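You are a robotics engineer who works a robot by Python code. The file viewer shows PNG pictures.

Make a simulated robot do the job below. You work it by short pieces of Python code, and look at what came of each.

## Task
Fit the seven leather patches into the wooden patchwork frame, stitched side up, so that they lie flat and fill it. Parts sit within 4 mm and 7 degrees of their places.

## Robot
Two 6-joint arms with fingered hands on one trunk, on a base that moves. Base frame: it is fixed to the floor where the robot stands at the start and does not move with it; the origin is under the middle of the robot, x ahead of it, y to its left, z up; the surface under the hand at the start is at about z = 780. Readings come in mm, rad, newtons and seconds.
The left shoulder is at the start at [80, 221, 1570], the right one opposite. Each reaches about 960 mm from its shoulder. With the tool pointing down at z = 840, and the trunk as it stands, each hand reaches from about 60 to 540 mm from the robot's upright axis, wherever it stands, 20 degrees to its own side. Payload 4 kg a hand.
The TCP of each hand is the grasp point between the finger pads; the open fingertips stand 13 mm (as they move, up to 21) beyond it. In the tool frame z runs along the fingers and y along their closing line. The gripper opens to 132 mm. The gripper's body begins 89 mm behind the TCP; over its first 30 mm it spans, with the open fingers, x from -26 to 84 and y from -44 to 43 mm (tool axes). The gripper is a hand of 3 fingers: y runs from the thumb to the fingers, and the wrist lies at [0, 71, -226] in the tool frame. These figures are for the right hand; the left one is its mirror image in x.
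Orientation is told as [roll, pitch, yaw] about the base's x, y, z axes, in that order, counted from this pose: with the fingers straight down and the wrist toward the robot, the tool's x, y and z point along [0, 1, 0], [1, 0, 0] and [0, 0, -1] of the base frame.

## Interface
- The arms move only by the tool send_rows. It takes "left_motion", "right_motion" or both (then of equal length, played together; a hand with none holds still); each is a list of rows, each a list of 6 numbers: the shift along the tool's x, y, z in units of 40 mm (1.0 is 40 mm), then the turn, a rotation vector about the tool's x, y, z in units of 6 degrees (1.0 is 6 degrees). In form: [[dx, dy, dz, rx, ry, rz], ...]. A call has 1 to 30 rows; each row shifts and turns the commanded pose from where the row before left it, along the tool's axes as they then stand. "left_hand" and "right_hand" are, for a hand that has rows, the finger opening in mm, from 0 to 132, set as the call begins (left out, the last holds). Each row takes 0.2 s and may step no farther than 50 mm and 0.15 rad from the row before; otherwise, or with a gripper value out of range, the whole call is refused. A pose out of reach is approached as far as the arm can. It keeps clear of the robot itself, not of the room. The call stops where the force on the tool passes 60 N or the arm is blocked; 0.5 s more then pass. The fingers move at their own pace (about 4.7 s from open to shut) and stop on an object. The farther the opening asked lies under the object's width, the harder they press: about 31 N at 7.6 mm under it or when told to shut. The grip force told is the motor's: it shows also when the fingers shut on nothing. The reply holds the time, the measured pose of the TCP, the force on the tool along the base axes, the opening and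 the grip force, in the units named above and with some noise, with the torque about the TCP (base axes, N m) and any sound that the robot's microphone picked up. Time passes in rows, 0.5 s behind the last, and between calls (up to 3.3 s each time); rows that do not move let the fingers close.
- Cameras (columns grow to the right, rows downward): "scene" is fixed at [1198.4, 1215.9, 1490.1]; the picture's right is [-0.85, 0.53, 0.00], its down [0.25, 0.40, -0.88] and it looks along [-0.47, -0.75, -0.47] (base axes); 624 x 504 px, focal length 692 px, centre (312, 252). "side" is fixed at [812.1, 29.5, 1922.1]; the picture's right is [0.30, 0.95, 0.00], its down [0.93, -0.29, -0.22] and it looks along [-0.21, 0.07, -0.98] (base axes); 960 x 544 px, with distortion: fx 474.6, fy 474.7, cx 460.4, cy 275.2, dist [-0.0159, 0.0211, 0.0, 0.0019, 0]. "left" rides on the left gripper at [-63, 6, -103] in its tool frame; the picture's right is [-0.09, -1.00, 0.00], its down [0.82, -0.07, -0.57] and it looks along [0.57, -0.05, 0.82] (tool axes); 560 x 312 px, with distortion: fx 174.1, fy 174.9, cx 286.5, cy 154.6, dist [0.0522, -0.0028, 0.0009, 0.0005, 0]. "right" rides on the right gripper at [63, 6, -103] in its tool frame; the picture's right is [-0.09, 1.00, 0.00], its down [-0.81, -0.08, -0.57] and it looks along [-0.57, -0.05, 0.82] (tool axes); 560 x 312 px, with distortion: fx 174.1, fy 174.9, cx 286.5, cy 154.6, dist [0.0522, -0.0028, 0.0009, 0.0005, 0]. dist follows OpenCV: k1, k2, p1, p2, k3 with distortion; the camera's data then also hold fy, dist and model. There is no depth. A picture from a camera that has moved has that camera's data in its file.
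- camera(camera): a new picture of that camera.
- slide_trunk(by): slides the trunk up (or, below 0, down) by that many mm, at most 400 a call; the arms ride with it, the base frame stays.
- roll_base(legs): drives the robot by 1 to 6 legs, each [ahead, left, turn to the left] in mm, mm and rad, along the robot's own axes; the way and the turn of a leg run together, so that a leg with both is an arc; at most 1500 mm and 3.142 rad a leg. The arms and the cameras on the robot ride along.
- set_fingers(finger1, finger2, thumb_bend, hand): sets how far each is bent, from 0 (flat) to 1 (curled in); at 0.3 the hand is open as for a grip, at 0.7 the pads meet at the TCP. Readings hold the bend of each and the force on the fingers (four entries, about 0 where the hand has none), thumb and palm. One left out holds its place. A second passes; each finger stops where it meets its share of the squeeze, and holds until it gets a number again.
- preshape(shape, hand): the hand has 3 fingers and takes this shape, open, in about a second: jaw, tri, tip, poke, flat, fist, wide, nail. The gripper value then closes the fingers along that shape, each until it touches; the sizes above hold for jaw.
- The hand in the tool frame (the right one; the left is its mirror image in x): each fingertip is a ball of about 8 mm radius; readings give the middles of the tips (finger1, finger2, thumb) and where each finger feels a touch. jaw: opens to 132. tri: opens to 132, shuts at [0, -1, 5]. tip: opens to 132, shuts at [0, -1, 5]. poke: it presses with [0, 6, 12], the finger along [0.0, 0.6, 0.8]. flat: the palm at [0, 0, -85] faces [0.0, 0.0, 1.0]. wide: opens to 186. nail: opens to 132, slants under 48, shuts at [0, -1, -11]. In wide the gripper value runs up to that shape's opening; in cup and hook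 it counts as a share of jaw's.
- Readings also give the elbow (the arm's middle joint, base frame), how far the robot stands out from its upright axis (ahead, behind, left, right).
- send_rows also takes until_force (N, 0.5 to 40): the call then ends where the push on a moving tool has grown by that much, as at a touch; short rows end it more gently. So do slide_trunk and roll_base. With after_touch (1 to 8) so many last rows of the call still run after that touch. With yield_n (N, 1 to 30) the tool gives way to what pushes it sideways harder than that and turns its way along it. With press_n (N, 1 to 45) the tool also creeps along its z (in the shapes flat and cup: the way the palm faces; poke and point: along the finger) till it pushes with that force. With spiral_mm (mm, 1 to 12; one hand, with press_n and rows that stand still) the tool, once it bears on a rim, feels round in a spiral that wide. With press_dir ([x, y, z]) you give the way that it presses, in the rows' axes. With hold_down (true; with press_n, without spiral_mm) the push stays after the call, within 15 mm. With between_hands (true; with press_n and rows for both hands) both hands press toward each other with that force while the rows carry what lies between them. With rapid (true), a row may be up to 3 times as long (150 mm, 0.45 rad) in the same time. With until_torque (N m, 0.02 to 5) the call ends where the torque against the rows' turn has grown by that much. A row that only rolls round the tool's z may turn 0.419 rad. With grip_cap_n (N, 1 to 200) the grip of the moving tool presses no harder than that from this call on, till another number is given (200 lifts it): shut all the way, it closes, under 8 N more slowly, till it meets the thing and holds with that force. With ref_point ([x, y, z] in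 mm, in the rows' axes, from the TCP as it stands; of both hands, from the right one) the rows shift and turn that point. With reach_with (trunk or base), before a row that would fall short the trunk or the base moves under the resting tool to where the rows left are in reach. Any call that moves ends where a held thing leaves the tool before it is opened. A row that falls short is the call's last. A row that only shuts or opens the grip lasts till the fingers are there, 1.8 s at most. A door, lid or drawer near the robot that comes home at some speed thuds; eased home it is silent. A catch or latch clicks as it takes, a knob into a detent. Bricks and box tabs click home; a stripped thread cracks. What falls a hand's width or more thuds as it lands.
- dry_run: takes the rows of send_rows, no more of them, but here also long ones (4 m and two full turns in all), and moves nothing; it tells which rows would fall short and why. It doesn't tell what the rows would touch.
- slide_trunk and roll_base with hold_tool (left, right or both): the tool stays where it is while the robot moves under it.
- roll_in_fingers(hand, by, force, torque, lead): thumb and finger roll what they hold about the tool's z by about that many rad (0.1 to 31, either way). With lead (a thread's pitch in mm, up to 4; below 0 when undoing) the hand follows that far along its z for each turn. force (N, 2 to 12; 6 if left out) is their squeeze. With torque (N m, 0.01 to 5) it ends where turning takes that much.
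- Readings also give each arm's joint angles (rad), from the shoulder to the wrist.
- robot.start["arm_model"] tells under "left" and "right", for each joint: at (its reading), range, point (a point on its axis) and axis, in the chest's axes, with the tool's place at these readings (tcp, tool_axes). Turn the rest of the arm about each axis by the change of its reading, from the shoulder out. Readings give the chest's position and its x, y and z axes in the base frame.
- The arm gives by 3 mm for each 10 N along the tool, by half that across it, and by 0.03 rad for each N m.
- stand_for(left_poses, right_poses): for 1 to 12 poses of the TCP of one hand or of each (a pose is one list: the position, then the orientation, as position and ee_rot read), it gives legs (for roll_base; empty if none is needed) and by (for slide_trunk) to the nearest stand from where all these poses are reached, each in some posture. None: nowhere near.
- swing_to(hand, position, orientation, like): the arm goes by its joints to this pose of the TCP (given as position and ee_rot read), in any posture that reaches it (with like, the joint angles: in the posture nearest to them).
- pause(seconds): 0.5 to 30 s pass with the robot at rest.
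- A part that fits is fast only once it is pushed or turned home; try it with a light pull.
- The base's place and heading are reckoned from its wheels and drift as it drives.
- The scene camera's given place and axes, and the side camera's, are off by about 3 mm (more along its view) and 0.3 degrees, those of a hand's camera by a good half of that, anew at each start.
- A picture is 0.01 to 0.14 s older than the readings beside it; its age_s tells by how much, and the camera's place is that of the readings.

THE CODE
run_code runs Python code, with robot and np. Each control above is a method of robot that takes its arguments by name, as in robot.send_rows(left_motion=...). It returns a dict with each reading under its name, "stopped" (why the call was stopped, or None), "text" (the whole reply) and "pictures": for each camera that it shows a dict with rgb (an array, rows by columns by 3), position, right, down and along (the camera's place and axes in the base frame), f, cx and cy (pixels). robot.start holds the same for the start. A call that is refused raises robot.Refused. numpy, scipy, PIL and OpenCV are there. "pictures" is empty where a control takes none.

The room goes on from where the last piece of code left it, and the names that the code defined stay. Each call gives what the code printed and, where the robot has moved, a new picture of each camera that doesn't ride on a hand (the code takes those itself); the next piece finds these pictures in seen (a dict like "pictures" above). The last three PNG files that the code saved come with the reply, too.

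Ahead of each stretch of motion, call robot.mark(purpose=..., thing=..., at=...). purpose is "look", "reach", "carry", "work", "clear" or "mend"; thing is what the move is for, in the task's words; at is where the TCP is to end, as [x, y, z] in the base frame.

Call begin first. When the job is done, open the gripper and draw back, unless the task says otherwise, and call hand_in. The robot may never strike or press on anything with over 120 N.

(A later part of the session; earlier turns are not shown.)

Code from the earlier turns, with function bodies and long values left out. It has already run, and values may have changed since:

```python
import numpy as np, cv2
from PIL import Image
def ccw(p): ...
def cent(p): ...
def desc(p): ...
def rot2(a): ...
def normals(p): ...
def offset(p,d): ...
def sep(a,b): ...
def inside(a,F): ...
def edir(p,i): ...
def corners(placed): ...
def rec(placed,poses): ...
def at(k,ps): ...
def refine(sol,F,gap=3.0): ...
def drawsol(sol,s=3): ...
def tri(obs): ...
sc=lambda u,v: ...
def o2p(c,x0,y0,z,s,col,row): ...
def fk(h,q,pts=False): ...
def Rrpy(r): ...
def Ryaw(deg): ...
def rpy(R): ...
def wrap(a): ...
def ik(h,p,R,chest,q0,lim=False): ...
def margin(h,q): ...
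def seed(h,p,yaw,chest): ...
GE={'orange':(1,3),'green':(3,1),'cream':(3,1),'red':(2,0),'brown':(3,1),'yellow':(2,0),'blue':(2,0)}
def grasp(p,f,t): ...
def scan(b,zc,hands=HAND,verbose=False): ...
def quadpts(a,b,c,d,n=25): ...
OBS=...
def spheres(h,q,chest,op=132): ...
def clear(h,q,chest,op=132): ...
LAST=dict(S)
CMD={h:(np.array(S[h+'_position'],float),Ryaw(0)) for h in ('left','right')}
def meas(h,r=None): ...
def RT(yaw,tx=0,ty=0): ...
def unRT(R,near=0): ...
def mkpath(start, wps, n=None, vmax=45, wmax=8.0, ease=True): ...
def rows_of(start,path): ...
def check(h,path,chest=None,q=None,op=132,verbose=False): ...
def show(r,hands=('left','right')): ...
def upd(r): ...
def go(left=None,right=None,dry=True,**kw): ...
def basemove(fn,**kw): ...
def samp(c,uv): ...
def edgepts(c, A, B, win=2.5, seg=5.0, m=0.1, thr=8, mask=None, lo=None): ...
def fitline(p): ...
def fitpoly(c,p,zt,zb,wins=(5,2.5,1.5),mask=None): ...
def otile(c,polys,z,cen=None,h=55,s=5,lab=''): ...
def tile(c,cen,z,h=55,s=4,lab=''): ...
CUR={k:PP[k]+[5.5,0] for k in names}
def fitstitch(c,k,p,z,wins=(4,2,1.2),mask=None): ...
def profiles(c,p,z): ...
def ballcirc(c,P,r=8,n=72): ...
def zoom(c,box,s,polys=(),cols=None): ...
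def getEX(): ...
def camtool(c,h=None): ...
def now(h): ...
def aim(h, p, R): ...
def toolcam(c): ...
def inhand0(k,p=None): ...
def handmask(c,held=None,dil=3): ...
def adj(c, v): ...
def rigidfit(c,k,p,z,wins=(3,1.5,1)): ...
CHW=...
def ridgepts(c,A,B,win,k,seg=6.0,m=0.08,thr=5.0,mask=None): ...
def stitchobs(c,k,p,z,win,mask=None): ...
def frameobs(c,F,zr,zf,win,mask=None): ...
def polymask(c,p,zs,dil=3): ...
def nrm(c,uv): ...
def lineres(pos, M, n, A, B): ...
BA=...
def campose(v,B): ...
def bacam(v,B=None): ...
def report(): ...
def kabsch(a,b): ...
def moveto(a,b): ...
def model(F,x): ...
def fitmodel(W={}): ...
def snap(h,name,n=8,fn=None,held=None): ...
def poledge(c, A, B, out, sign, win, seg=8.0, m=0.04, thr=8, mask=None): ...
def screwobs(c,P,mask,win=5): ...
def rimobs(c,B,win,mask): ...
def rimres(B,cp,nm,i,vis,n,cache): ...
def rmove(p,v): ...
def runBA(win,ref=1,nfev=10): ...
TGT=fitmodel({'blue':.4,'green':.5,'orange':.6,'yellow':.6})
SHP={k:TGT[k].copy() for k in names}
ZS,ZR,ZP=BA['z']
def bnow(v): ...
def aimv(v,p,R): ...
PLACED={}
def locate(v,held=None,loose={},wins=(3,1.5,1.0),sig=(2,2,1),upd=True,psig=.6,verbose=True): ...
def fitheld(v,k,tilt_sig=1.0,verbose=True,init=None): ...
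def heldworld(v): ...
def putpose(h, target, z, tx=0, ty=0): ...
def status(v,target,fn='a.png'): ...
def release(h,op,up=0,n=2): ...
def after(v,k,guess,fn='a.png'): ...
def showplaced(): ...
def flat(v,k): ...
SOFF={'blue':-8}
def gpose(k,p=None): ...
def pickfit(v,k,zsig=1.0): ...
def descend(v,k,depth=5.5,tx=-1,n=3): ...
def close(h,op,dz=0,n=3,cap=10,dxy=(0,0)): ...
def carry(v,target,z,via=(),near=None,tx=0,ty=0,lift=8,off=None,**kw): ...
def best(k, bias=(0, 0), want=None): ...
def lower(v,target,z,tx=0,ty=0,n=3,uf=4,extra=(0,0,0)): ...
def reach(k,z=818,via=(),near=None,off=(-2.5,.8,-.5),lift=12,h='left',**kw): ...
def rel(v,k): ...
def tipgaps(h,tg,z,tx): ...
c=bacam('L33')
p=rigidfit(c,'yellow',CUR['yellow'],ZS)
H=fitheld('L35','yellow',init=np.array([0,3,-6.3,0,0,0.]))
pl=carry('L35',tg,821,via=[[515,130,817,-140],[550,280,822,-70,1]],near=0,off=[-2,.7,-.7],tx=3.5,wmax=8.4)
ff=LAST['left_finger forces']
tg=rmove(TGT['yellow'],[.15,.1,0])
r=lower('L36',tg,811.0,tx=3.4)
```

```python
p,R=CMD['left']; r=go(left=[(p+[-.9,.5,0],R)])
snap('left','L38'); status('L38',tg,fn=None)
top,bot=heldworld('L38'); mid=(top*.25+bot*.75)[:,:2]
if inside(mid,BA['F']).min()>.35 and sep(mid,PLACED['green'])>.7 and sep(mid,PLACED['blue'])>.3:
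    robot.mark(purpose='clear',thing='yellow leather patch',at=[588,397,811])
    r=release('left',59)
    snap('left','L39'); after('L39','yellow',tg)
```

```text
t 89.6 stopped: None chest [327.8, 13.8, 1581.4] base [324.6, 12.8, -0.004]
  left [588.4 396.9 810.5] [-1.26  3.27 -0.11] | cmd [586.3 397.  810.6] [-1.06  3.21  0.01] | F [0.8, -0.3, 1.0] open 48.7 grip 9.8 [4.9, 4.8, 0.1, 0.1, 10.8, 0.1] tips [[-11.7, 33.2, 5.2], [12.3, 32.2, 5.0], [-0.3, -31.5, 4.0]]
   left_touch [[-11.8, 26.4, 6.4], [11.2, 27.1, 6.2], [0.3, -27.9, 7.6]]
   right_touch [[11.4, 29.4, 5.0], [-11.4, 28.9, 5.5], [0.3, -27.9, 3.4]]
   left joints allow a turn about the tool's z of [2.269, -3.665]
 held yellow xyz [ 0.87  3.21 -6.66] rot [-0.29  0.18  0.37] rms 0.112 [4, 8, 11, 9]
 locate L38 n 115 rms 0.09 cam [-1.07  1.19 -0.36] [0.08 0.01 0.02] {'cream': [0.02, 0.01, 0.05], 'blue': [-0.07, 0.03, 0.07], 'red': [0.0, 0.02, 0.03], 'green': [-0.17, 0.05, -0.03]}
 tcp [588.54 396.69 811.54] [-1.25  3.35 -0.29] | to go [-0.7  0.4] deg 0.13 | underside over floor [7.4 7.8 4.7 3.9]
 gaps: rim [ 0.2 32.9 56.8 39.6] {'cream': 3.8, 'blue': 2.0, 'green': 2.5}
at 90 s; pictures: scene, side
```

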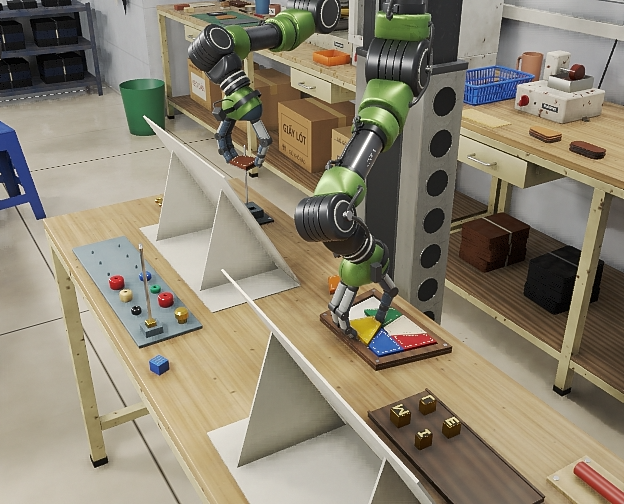

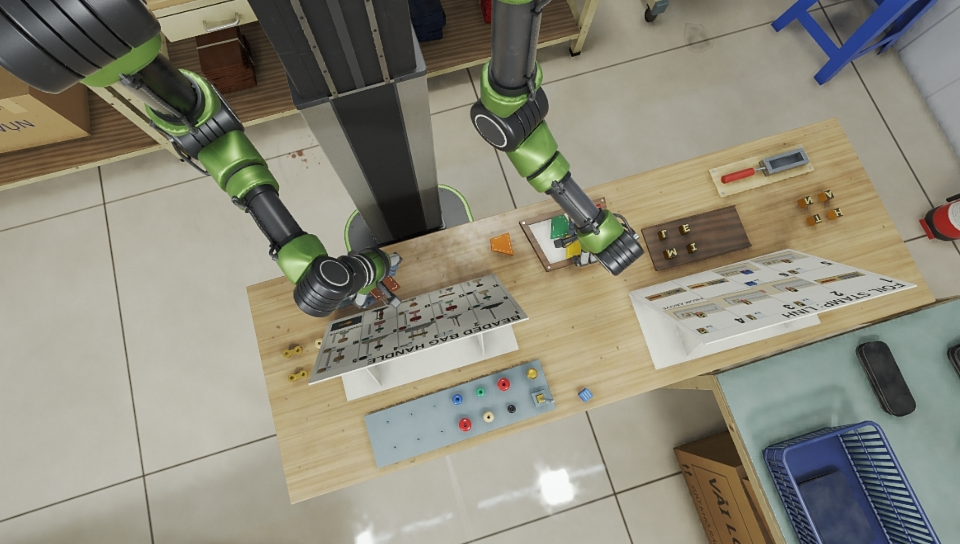

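```python
robot.mark(purpose='clear',thing='yellow leather patch',at=[588,397,811])
p,R=CMD['left']; r=go(left=[(p+[-.4,.4,.2],R)]*2,left_hand=59)
snap('left','L39'); after('L39','yellow',tg)
```

```text
t 90.7 stopped: None chest [327.7, 13.9, 1581.4] base [324.6, 12.8, -0.004]
  left [585.3 397.6 810.5] [-1.26  3.15 -0.11] | cmd [585.9 397.4 810.8] [-1.06  3.21  0.01] | F [0.1, -0.6, 1.0] open 58.2 grip 0.1 [0.0, 0.8, 0.0, 0.0, 0.1, 0.1] tips [[-11.8, 37.4, 5.6], [12.3, 37.2, 5.2], [-0.1, -37.7, 4.0]]
   left_touch [None, [13.0, 38.2, 15.4], None]
   right_touch [[10.9, 28.7, 4.7], [-11.9, 29.2, 4.8], [0.2, -28.1, 4.3]]
   left joints allow a turn about the tool's z of [2.269, -3.665]
 locate L39 n 148 rms 0.097 cam [-0.67  1.08 -0.28] [ 0.05 -0.05 -0.13] {'cream': [0.59, 4.52, -0.34], 'blue': [-0.06, -0.27, 0.04], 'red': [-0.06, -0.3, 0.05], 'green': [-0.05, -0.43, 0.01], 'yellow': [-0.46, 0.04, -0.0]}
   cream off [0.24 4.91] deg -0.75 rim [0.9] {'blue': 2.3, 'red': -3.3, 'green': 5.5, 'yellow': 6.3}
   blue off [0.75 0.07] deg 0.13 rim [0.4, 0.9] {'cream': 2.3, 'red': 0.8, 'green': 2.4, 'yellow': 0.8}
   red off [ 1.31 -0.51] deg -0.21 rim [1.3, 2.4] {'cream': -3.3, 'blue': 0.8}
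   green off [-0.11  0.45] deg -0.11 rim [1.0] {'cream': 5.5, 'blue': 2.4, 'yellow': 1.2}
   yellow off [-0.31  0.14] deg -0.0 rim [1.5] {'cream': 6.3, 'blue': 0.8, 'green': 1.2}
   flat? yellow dz -0.10 tilt [0.3 0.2] corners [ 0.1 -0.1 -0.4  0. ] [4, 8, 11, 9]
at 91 s; pictures: scene, side, a.png
```

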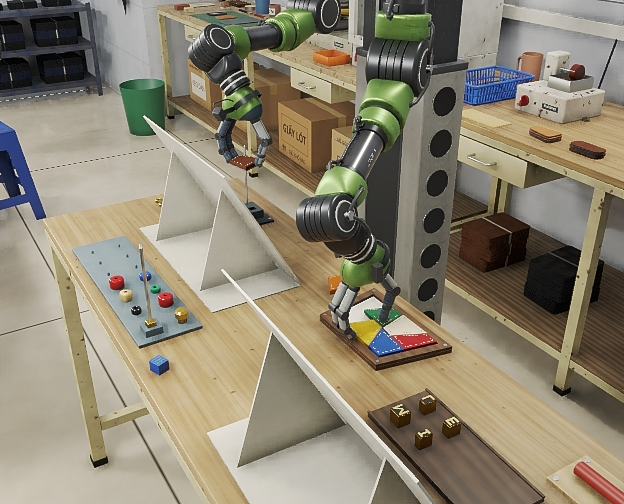

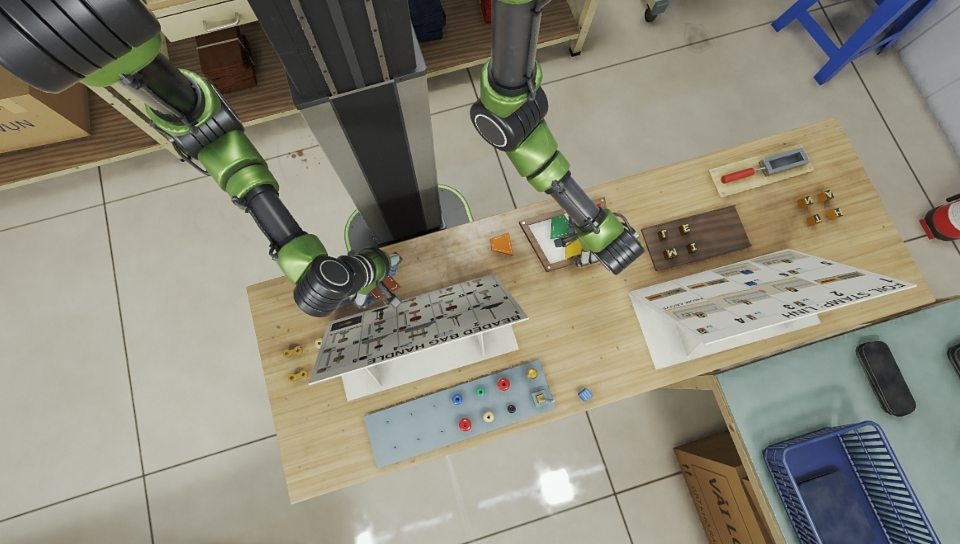

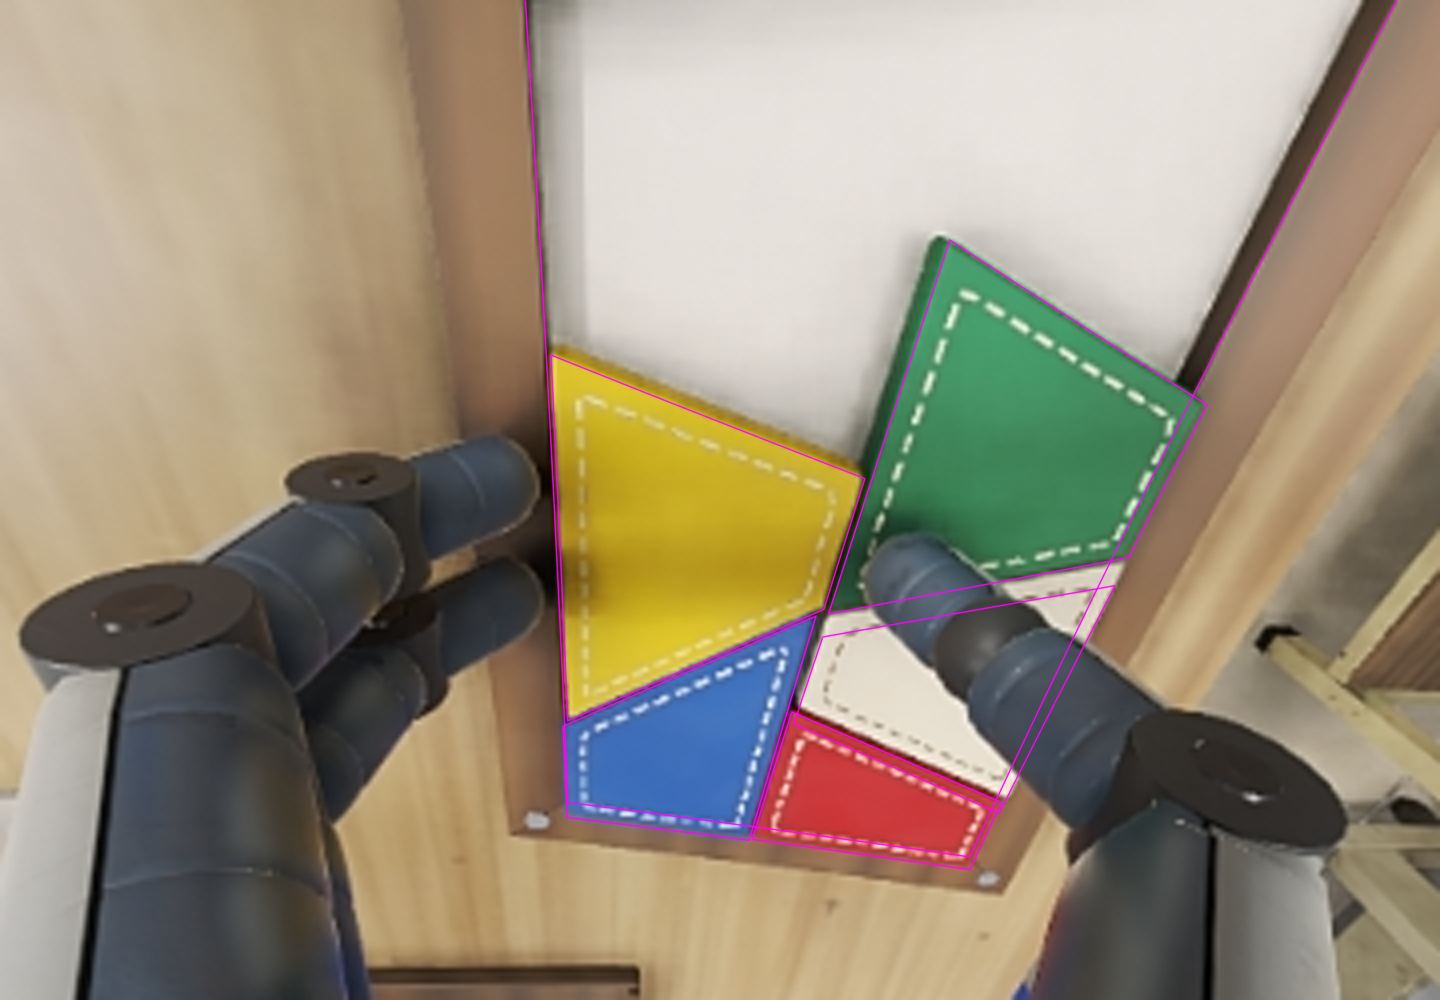

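```python
PLACED['cream']=rmove(TGT['cream'],[-.35,.35,np.radians(-.4)])
_so=stitchobs
def stitchobs(c,k,p,z,win,mask=None): return _so(c,k,p,z,min(win,1.2) if k=='cream' else win,mask)
locate('L39',wins=(3,1.5,1.2,1)); showplaced()
SOFF['orange']=2.5
print(grasp(CUR['orange'],*GE['orange']),gpose('orange',TGT['orange']))
pl=reach('orange',via=[[562,320,830,38,1.5]],off=(-1.5,.7,-.5))
r=go(left=pl)
snap('left','L40',fn='a.png')
c=bacam('L40'); p=rigidfit(c,'orange',CUR['orange'],ZS); print(desc(fitstitch(c,'orange',p,ZS,wins=(1.5,1)))); print(desc(SHP['orange']))
if r['stopped'] is None:
    r=descend('L40','orange',5.9)
    snap('left','L41',fn='b.png'); rel('L41','orange')
```

```text
locate L39 n 149 rms 0.084 cam [-0.8   1.34 -0.05] [ 0.08 -0.02 -0.09] {'cream': [-0.06, -0.06, 0.12], 'blue': [0.04, 0.18, -0.12], 'red': [0.07, 0.23, -0.04], 'green': [0.02, 0.3, -0.01], 'yellow': [0.03, 0.27, -0.0]}
   cream off [-0.41  0.29] deg -0.28 rim [0.6] {'blue': 2.6, 'red': 1.7, 'green': 1.1, 'yellow': 2.6}
   blue off [0.79 0.25] deg 0.01 rim [0.4, 0.7] {'cream': 2.6, 'red': 0.8, 'green': 2.3, 'yellow': 0.8}
   red off [ 1.38 -0.28] deg -0.25 rim [1.0, 2.5] {'cream': 1.7, 'blue': 0.8}
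   green off [-0.09  0.74] deg -0.11 rim [1.0] {'cream': 1.1, 'blue': 2.3, 'yellow': 1.3}
   yellow off [-0.28  0.41] deg -0.0 rim [1.4] {'cream': 2.6, 'blue': 0.8, 'green': 1.3}
(array([529.44365117, 225.85049788]), np.float64(82.2683467713854), np.float64(49.44145770045736), (np.float64(11.002942667327545), np.float64(14.73598784920432), np.float64(0.0))) (array([529.15541334, 330.66415208]), np.float64(179.23843510944062), np.float64(49.44145770045748))
left n 13 margin (0.06, 5, 4) clear (56, 'sign1', 11) err 0.0 dq 0.14 q [ 0.46 -0.49  0.    1.58  0.56 -1.54  0.83]
left n 1 margin (0.52, 5, 0) clear (45, 'sign1', 0) err 0.0 dq 0.10 q [ 0.45 -0.45  0.    1.49  0.57 -1.49  0.81]
left hand would fall short: row 12, 13 (row 12: the arm would meet the robot's body; short by 11.0 mm and 0.087 rad; no clear posture reaches the last pose from here; it does with the base 71.0 mm ahead and 71.0 to the left; it does with the tool turned by [-0.262, 0.035, 0.0] rad about the base axes; with reach_with the robot looks for a place from which the rows are in reach)
Traceback (most recent call last):
  File "code56", line 9, in <module>
    r=go(left=pl)
  File "code10", line 18, in go
    if 'fall short' in t: raise RuntimeError(t)
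                          ^^^^^^^^^^^^^^^^^^^^^
RuntimeError: left hand would fall short: row 12, 13 (row 12: the arm would meet the robot's body; short by 11.0 mm and 0.087 rad; no clear posture reaches the last pose from here; it does with the base 71.0 mm ahead and 71.0 to the left; it does with the tool turned by [-0.262, 0.035, 0.0] rad about the base axes; with reach_with the robot looks for a place from which the rows are in reach)
left fingertips at the last pose, as now bent (base frame): [[543.0, 261.0, 812.0], [519.0, 265.0, 812.0], [521.0, 189.0, 814.0]]
at 91 s; pictures: scene, side
```

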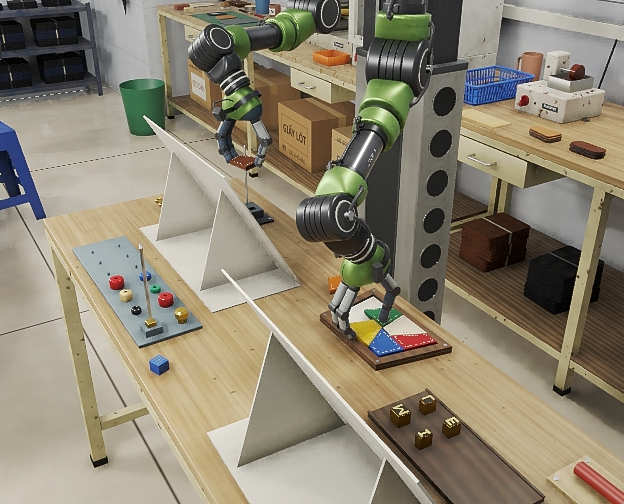

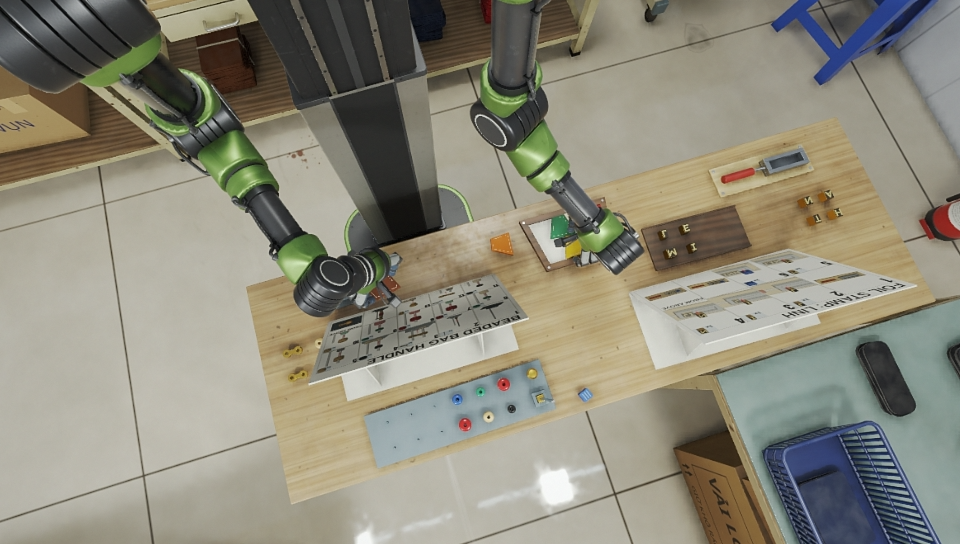

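```python
del OBS['righthand']
s,Rs=CMD['left']; pl=[(s+[0,0,14],Rs)]; pl+=mkpath(pl[-1],[[515,420,890,-5]])
q=check('left',pl,op=80)
for h,qq in (('left',q),('right',np.array(LAST['right_joint angles']))):
    print(h,min(clear(h,qq,np.array(LAST['chest position'])+np.array([0,330,0])*f,82) for f in np.linspace(0,1,40)))
robot.mark(purpose='clear',thing='yellow leather patch',at=[515,420,890])
r=go(left=pl)
snap('left','L42',fn='a.png'); locate('L42'); showplaced()
robot.mark(purpose='carry',thing='brown leather patch',at=[585,344,811])
r=basemove(robot.roll_base,legs=[[-1,330,0]])
CST=2; BA['st'][2]=np.zeros(3)
snap('right','R9',fn='b.png')
Image.fromarray(otile(bacam('R9'),[BA['F']]+[np.c_[p,np.full(4,ZP)] for p in PLACED.values()]+[np.c_[CUR['orange'],np.full(4,ZS)]],ZR,cen=np.array([560,350]),h=170,s=3)).save('c.png')
```

```text
left n 5 margin (0.14, 5, 2) clear (115, 'sign2', 0) err 0.0 dq 0.14 q [ 0.79 -0.3   0.    1.69 -0.54 -1.85 -0.9 ]
left (65, 'stamps')
right (58, 'sign1')
t 92.3 stopped: None chest [327.6, 13.8, 1581.4] base [324.6, 12.8, -0.004]
  left [517.8 420.3 888.8] [-5.16 -0.29 -0.17] | cmd [515. 420. 890.] [-5.  0.  0.] | F [0.3, 0.6, 0.4] open 58.9 grip 0.1 [0.0, 0.0, 0.1, 0.1, 0.1, 0.0] tips [[-11.8, 37.4, 5.6], [11.4, 37.8, 4.8], [-0.1, -37.7, 4.0]]
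   right_touch [[11.2, 28.9, 5.2], [-12.0, 28.3, 4.5], [0.0, -28.2, 3.7]]
   left joints allow a turn about the tool's z of [0.873, -0.349]
 locate L42 n 140 rms 0.125 cam [-0.44  0.14  0.26] [-0.11  0.12 -0.02] {'cream': [0.25, 0.13, -0.01], 'blue': [0.18, -0.12, 0.02], 'red': [0.27, 0.05, -0.07], 'green': [0.29, 0.08, -0.07], 'yellow': [0.27, 0.04, 0.16]}
   cream off [-0.16  0.42] deg -0.29 rim [0.8] {'blue': 2.6, 'red': 1.6, 'green': 1.2, 'yellow': 2.7}
   blue off [0.96 0.12] deg 0.04 rim [0.2, 0.8] {'cream': 2.6, 'red': 0.7, 'green': 2.2, 'yellow': 0.6}
   red off [ 1.65 -0.23] deg -0.32 rim [0.9, 2.8] {'cream': 1.6, 'blue': 0.7}
   green off [0.21 0.82] deg -0.19 rim [1.3] {'cream': 1.2, 'blue': 2.2, 'yellow': 1.2}
   yellow off [-0.01  0.45] deg 0.16 rim [1.1] {'cream': 2.7, 'blue': 0.6, 'green': 1.2}
t 94.7 stopped: None chest [325.3, 339.9, 1582.7] base [326.9, 339.6, 0.001]
  left [515.2 751.1 889.3] [-4.87 -0.06  0.06] | cmd [515.3 747.7 890. ] [-4.71  0.    0.  ] | F [-0.1, -0.1, 0.1] open 58.9 grip 0.0 [0.0, 0.0, 0.1, 0.0, 0.1, 0.0] tips [[-11.8, 37.4, 5.6], [11.4, 37.8, 4.8], [-0.1, -37.7, 4.0]]
  right [577.4 258.8 967.5] [-60.85   0.    -0.17] | cmd [579.8 256.6 966.7] [-60.91  -0.06  -0.23] | F [-0.1, -0.2, -0.3] open 52.9 grip 10.2 [4.9, 4.9, 0.0, 0.0, 9.8, 0.0] tips [[11.8, 34.8, 5.0], [-12.3, 35.0, 5.3], [-0.3, -34.8, 4.4]]
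   right_touch [[10.9, 29.0, 5.0], [-11.8, 29.2, 4.7], [0.2, -27.8, 3.8]]
at 95 s; pictures: scene, side, a.png, b.png, c.png
```

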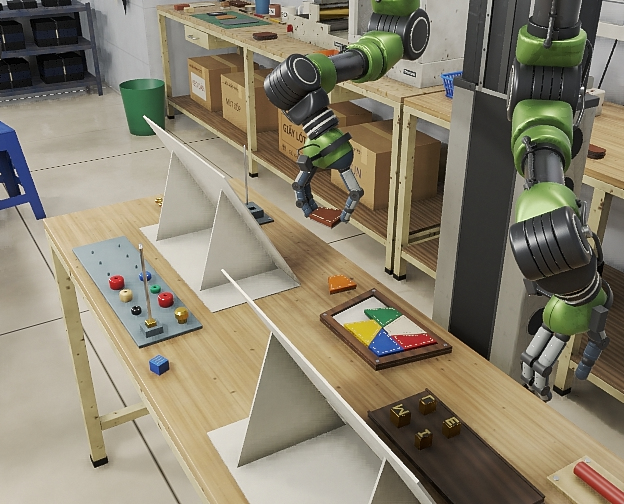

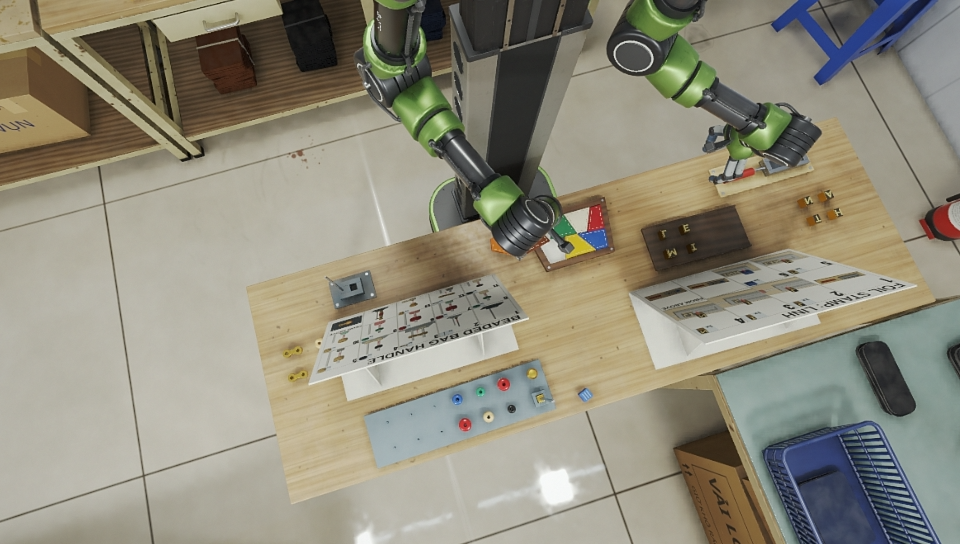

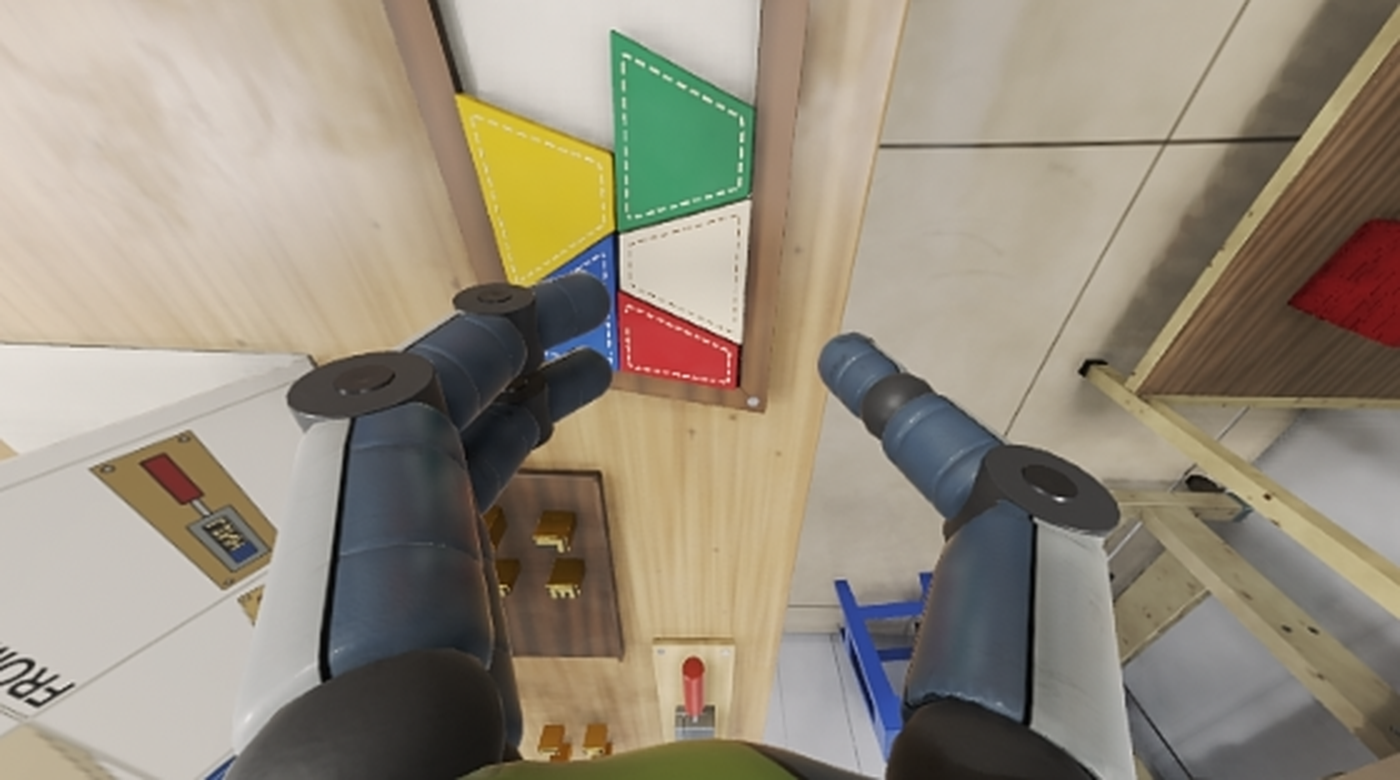

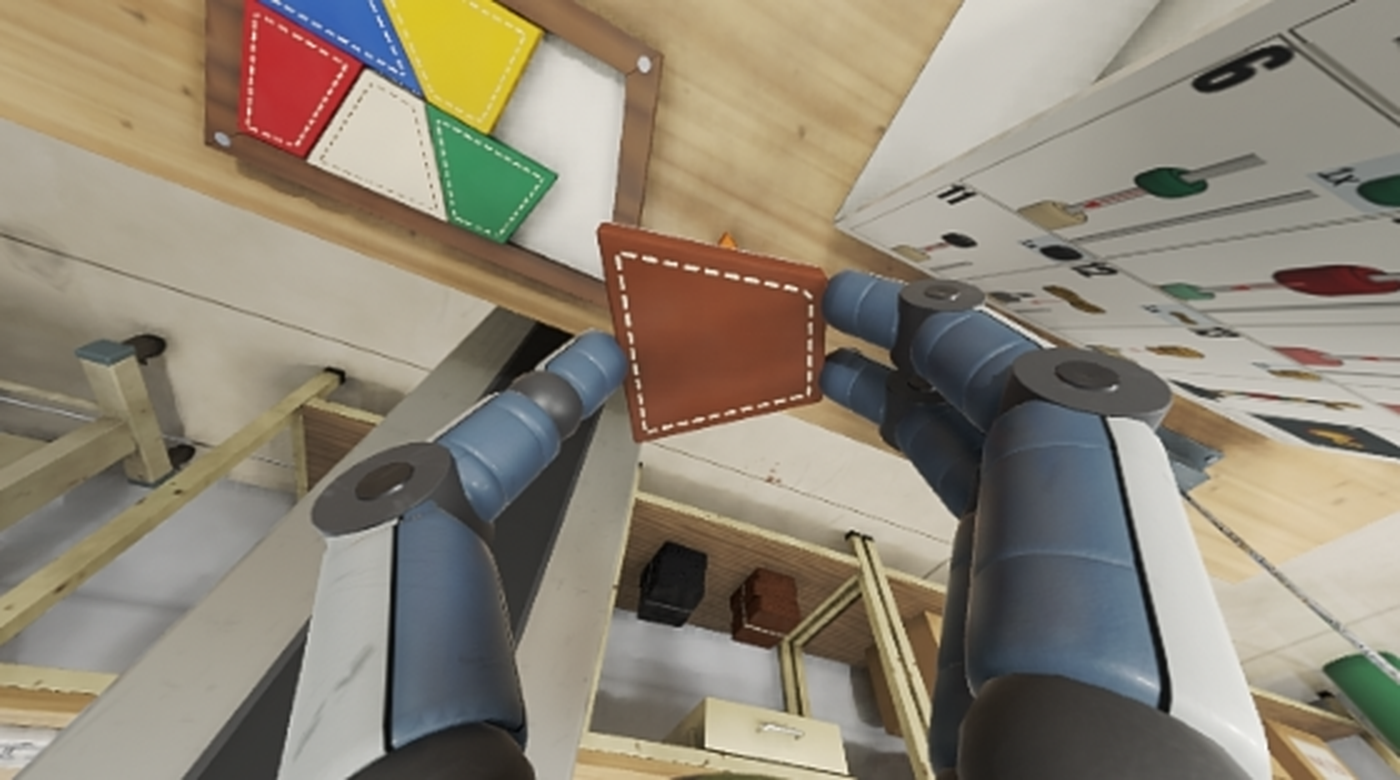

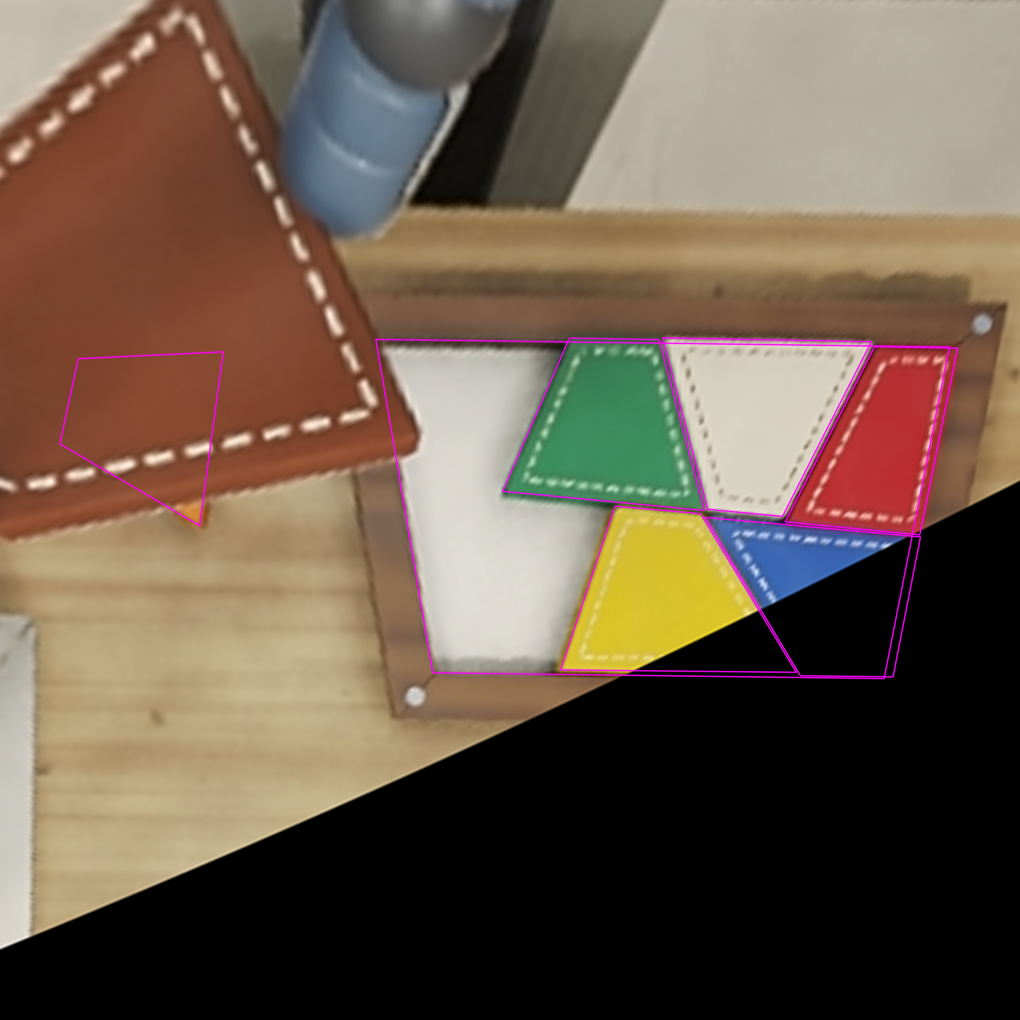

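```python
H=fitheld('R9','brown'); locate('R9',held=H['flat'],wins=(1.5,1.2,1),upd=False)
tg=rmove(TGT['brown'],[0,.25,0]); print(inside(tg,BA['F']).round(1),{k:round(float(sep(tg,q)),1) for k,q in PLACED.items()})
tipgaps('right',tg,811,3.4)
CMD['right']=bnow('R9')
p,R=putpose('right',tg,821,3.4)
pr=mkpath(CMD['right'],[[583,325,865,-22,2],[*p,*unRT(R)]],vmax=36); check('right',pr,op=60)
r=go(right=pr)
snap('right','R10'); status('R10',tg)
```

```text
held brown xyz [ 0.88  0.28 -2.91] rot [-0.15 -0.13  0.72] rms 0.073 [8, 9, 9, 5]
 locate R9 n 128 rms 0.083 cam [ 0.83 -0.12  0.37] [-0.01  0.03 -0.1 ] {'cream': [-0.08, 0.06, 0.18], 'blue': [-0.13, -0.04, 0.04], 'red': [-0.17, 0.07, -0.06], 'green': [-0.06, 0.05, -0.39], 'yellow': [-0.06, -0.06, -0.07]}
[  1.1 102.4  50.7   1.4] {'cream': 30.6, 'blue': 30.8, 'red': 56.0, 'green': 1.3, 'yellow': 1.6}
 tip [619.3 355.3 803.9] rim -4.8 {'yellow': 7.5}
 tip [618.9 331.2 803.6] rim -4.7 {}
 tip [549.6 345.  808.7] rim 31.5 {'green': 3.3}
right n 9 margin (0.24, 5, 6) clear (74, 'sign1', 4) err 0.2 dq 0.12 q [-0.7   0.03  0.    1.14  0.48 -1.77  0.67]
t 97.1 stopped: None chest [325.9, 344.2, 1583.3] base [326.8, 339.9, 0.001]
  right [585.9 348.1 821.4] [-1.54  3.44 -0.11] | cmd [584.6 344.4 821. ] [-1.45  3.4   0.  ] | F [-0.2, 0.0, 0.3] open 52.9 grip 9.6 [4.9, 4.8, 0.0, 0.0, 9.8, 0.0] tips [[11.8, 34.8, 5.0], [-12.3, 35.0, 5.3], [-0.3, -34.8, 4.4]]
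   right_touch [[11.4, 29.6, 5.1], [-12.4, 29.6, 5.0], [-0.3, -28.3, 3.6]]
   right joints allow a turn about the tool's z of [2.094, -3.84]
 held brown xyz [ 0.92  0.22 -2.76] rot [-0.14 -0.16  0.74] rms 0.091 [8, 9, 9, 5]
 locate R10 n 58 rms 0.087 cam [ 1.21 -0.74  1.54] [-0.12  0.11  0.03] {'cream': [-0.08, 0.04, -0.18], 'blue': [-0.0, -0.0, -0.0], 'red': [0.0, 0.0, 0.0], 'green': [-0.2, -0.13, -0.34], 'yellow': [-0.04, -0.13, -0.16]}
 tcp [585.32 346.01 820.67] [-1.54  3.44 -0.23] | to go [-0.79 -1.53] deg 0.06 | underside over floor [17.3 20.2 20.9 17.5]
 gaps: rim [  0.4 100.7  51.4   2.7] {'green': 2.2, 'yellow': -0.2}
at 97 s; pictures: scene, side, a.png
```

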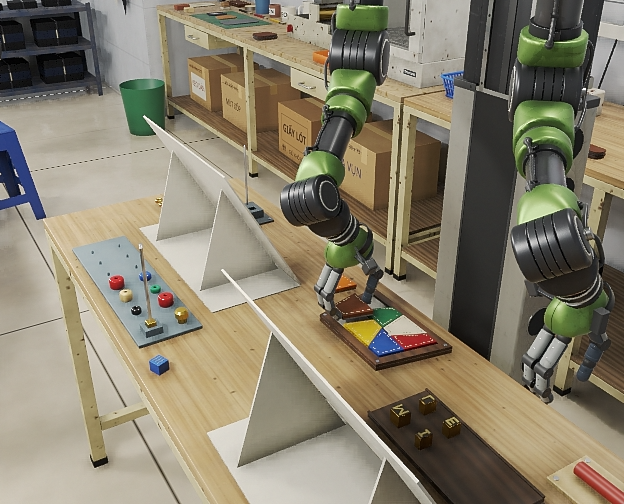

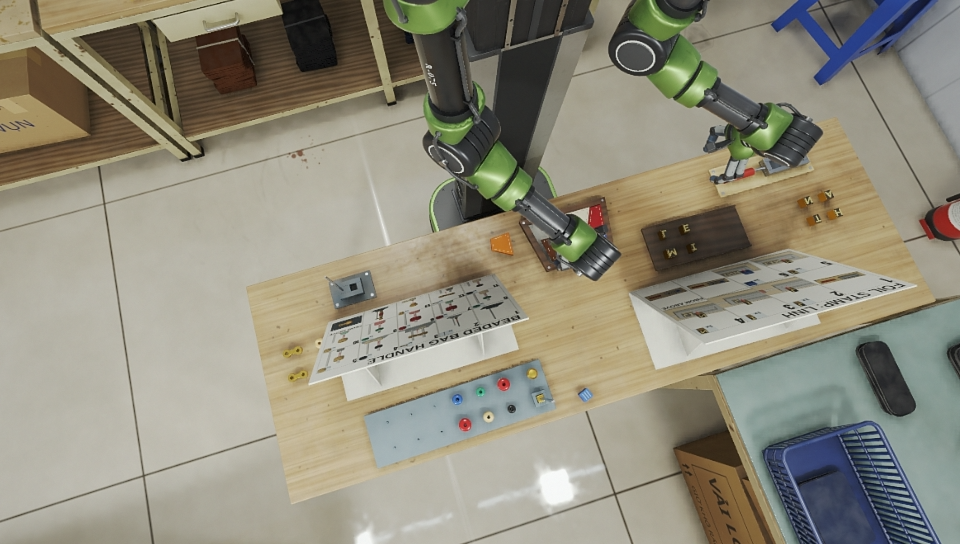

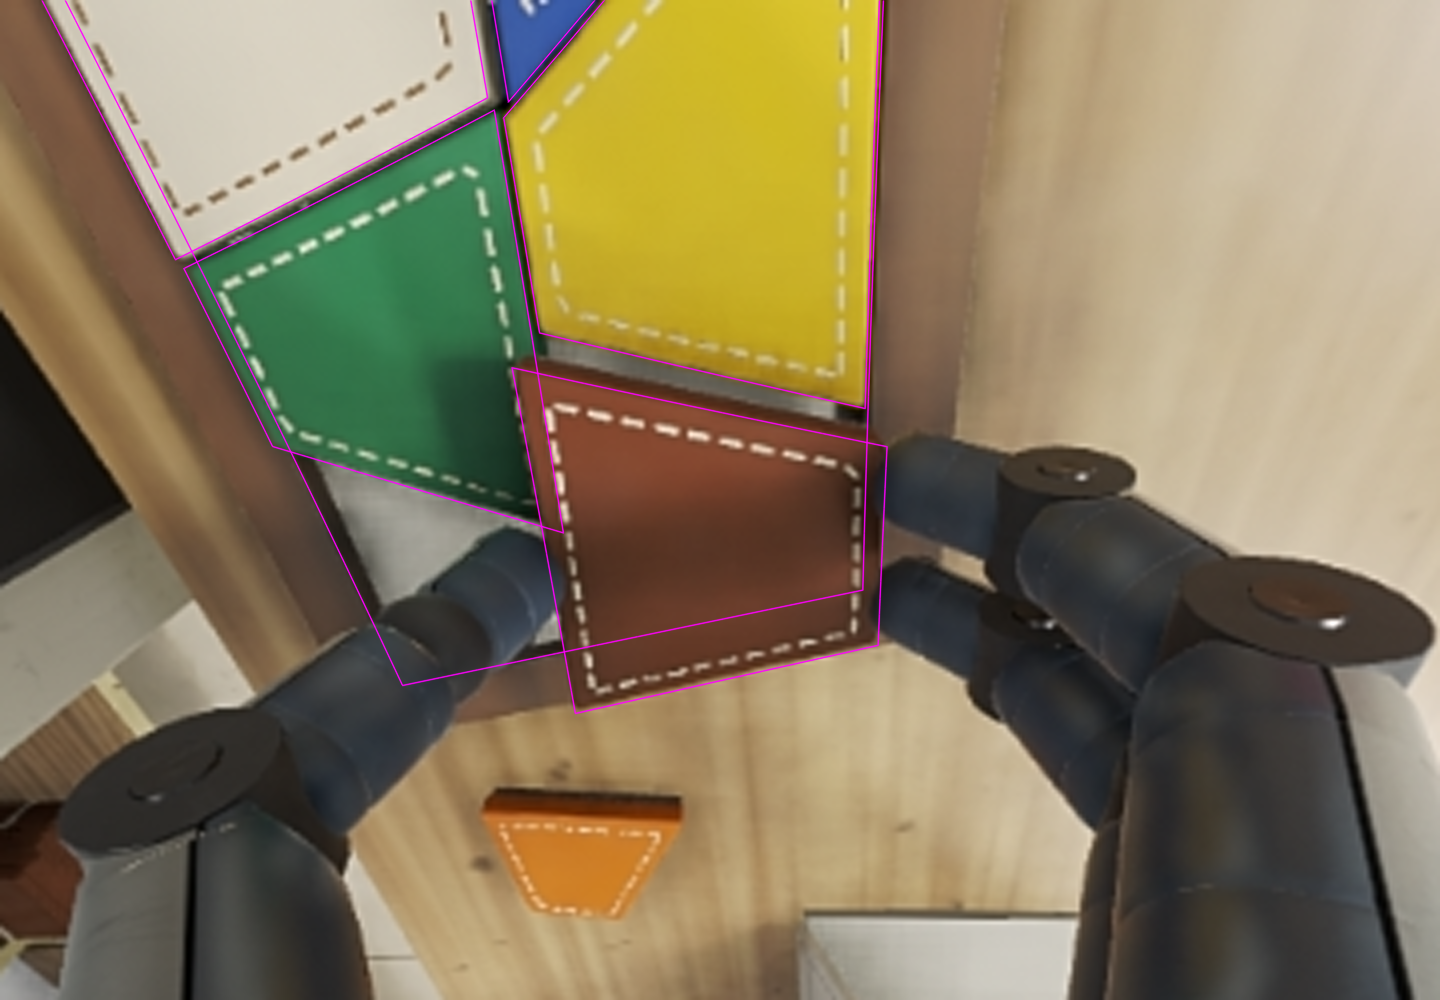

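```python
tg=rmove(TGT['brown'],[0,.2,0])
r=lower('R10',tg,808.2,tx=3.2,extra=(-.1,-.2,0))
snap('right','R11'); status('R11',tg)
```

```text
step [ -0.92  -1.82 -12.47]
t 98.5 stopped: stopped in row 3 (right hand): the force on the tool changed by as much as was asked; the commanded pose now lies on the row's line, as far along as the tool got chest [325.9, 344.3, 1583.3] base [326.8, 339.9, 0.001]
  right [582.4 346.8 810.7] [-1.49  3.61 -0.06] | cmd [582.4 346.8 810.7] [-1.49  3.61 -0.06] | F [-0.2, -0.2, 2.1] open 52.9 grip 9.6 [4.9, 4.8, 0.1, 0.0, 11.0, 0.0] tips [[11.8, 34.8, 5.0], [-12.3, 35.0, 5.3], [-0.3, -34.8, 4.4]]
   right_touch [[11.4, 29.0, 4.9], [-11.8, 29.6, 6.0], [0.2, -30.4, 5.0]]
   right joints allow a turn about the tool's z of [2.094, -3.84]
   stopped in row 3 (right hand) the force on the tool changed by as much as was asked; the commanded pose now lies on the row's line, as far along as the tool got
 held brown xyz [ 0.74  0.15 -2.87] rot [-0.35 -0.15  0.69] rms 0.088 [8, 9, 9, 5]
 locate R11 n 74 rms 0.078 cam [0.77 0.74 0.99] [-0.11  0.   -0.08] {'cream': [-0.14, 0.05, 0.17], 'blue': [-0.0, 0.0, 0.0], 'red': [-0.0, -0.0, 0.0], 'green': [-0.01, 0.0, 0.07], 'yellow': [-0.08, 0.03, -0.07]}
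 tcp [583.89 344.65 809.98] [-1.42  3.66 -0.18] | to go [ 0.88 -0.14] deg -0.01 | underside over floor [ 6.3  9.5 10.3  6.6]
 gaps: rim [  2.1 102.5  49.9   1.6] {'green': 0.7, 'yellow': 1.7}
at 99 s; pictures: scene, side, a.png
```

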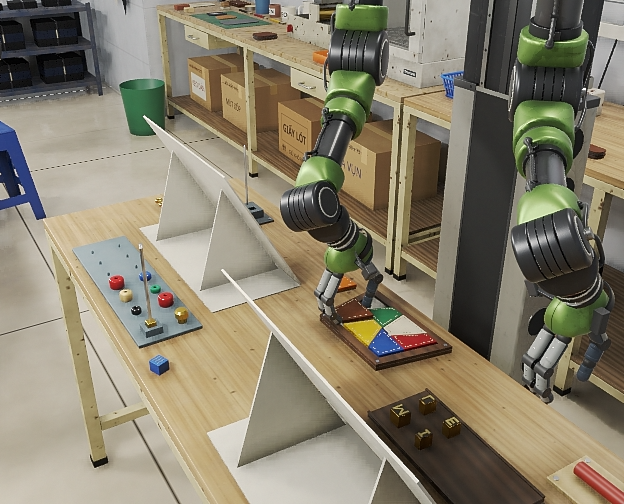

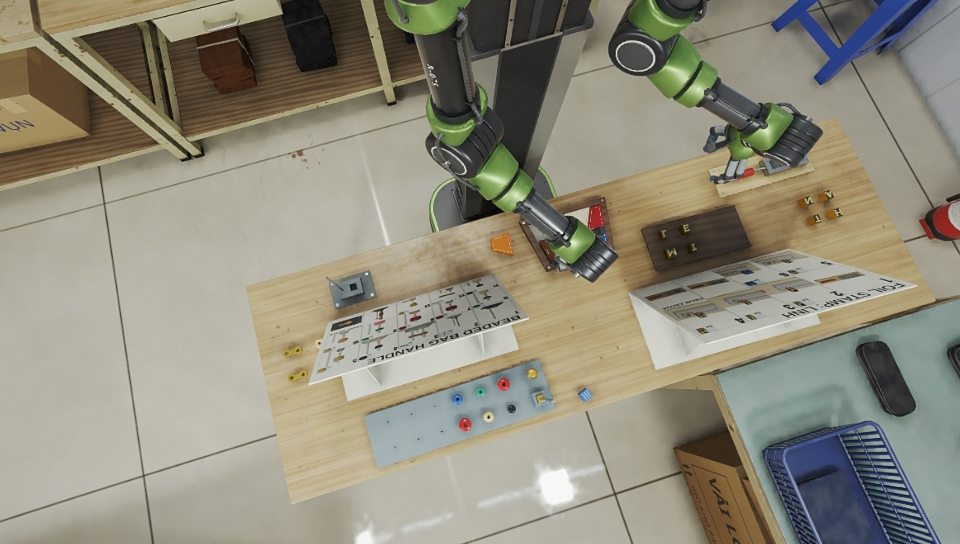

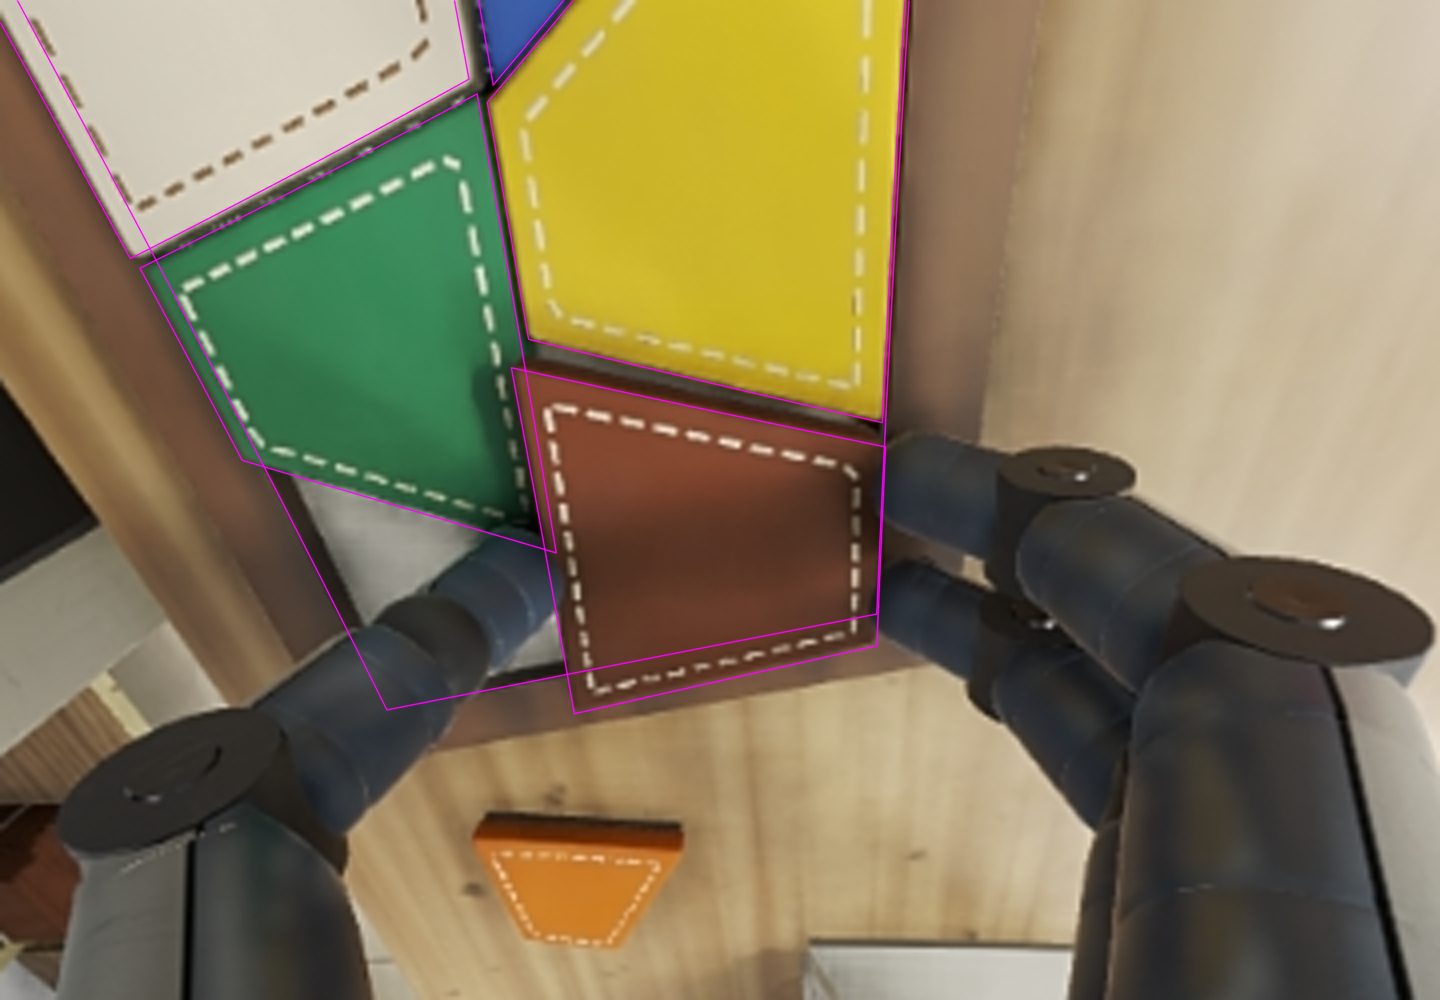

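```python
p,R=CMD['right']; y=unRT(R); r=go(right=[(p+[1.5,-.1,-.2],RT(y[0],y[1]+.8,y[2]))])
snap('right','R12'); status('R12',tg)
```

```text
t 99.1 stopped: None chest [325.9, 344.1, 1583.3] base [326.8, 339.9, 0.001]
  right [584.7 347.5 811.4] [-1.44  4.07  0.11] | cmd [583.9 346.7 810.5] [-1.49  4.41 -0.06] | F [-0.8, -1.0, 1.8] open 52.9 grip 9.9 [5.3, 6.7, 0.0, 0.1, 10.3, 0.0] tips [[11.5, 34.2, 4.9], [-12.3, 35.0, 5.3], [-0.3, -34.8, 4.4]]
   right_touch [[10.9, 28.9, 6.1], [-12.3, 29.7, 7.3], [0.2, -27.7, 4.6]]
   right joints allow a turn about the tool's z of [2.094, -3.84]
 held brown xyz [ 0.58  0.1  -2.9 ] rot [-0.73 -0.29  0.76] rms 0.084 [8, 9, 9, 5]
 locate R12 n 76 rms 0.086 cam [1.08 0.21 1.8 ] [-0.06  0.15 -0.11] {'cream': [0.04, 0.05, -0.09], 'blue': [0.0, 0.0, -0.0], 'red': [0.0, -0.0, -0.0], 'green': [-0.05, 0.02, -0.06], 'yellow': [-0.04, 0.05, 0.04]}
 tcp [585.48 344.13 810.11] [-1.47  4.04  0.05] | to go [-0.5   0.44] deg -0.04 | underside over floor [ 6.2  9.6 10.6  6.7]
 gaps: rim [  0.7 102.8  51.3   0.8] {'green': 2.1, 'yellow': 1.9}
at 99 s; pictures: scene, side, a.png
```

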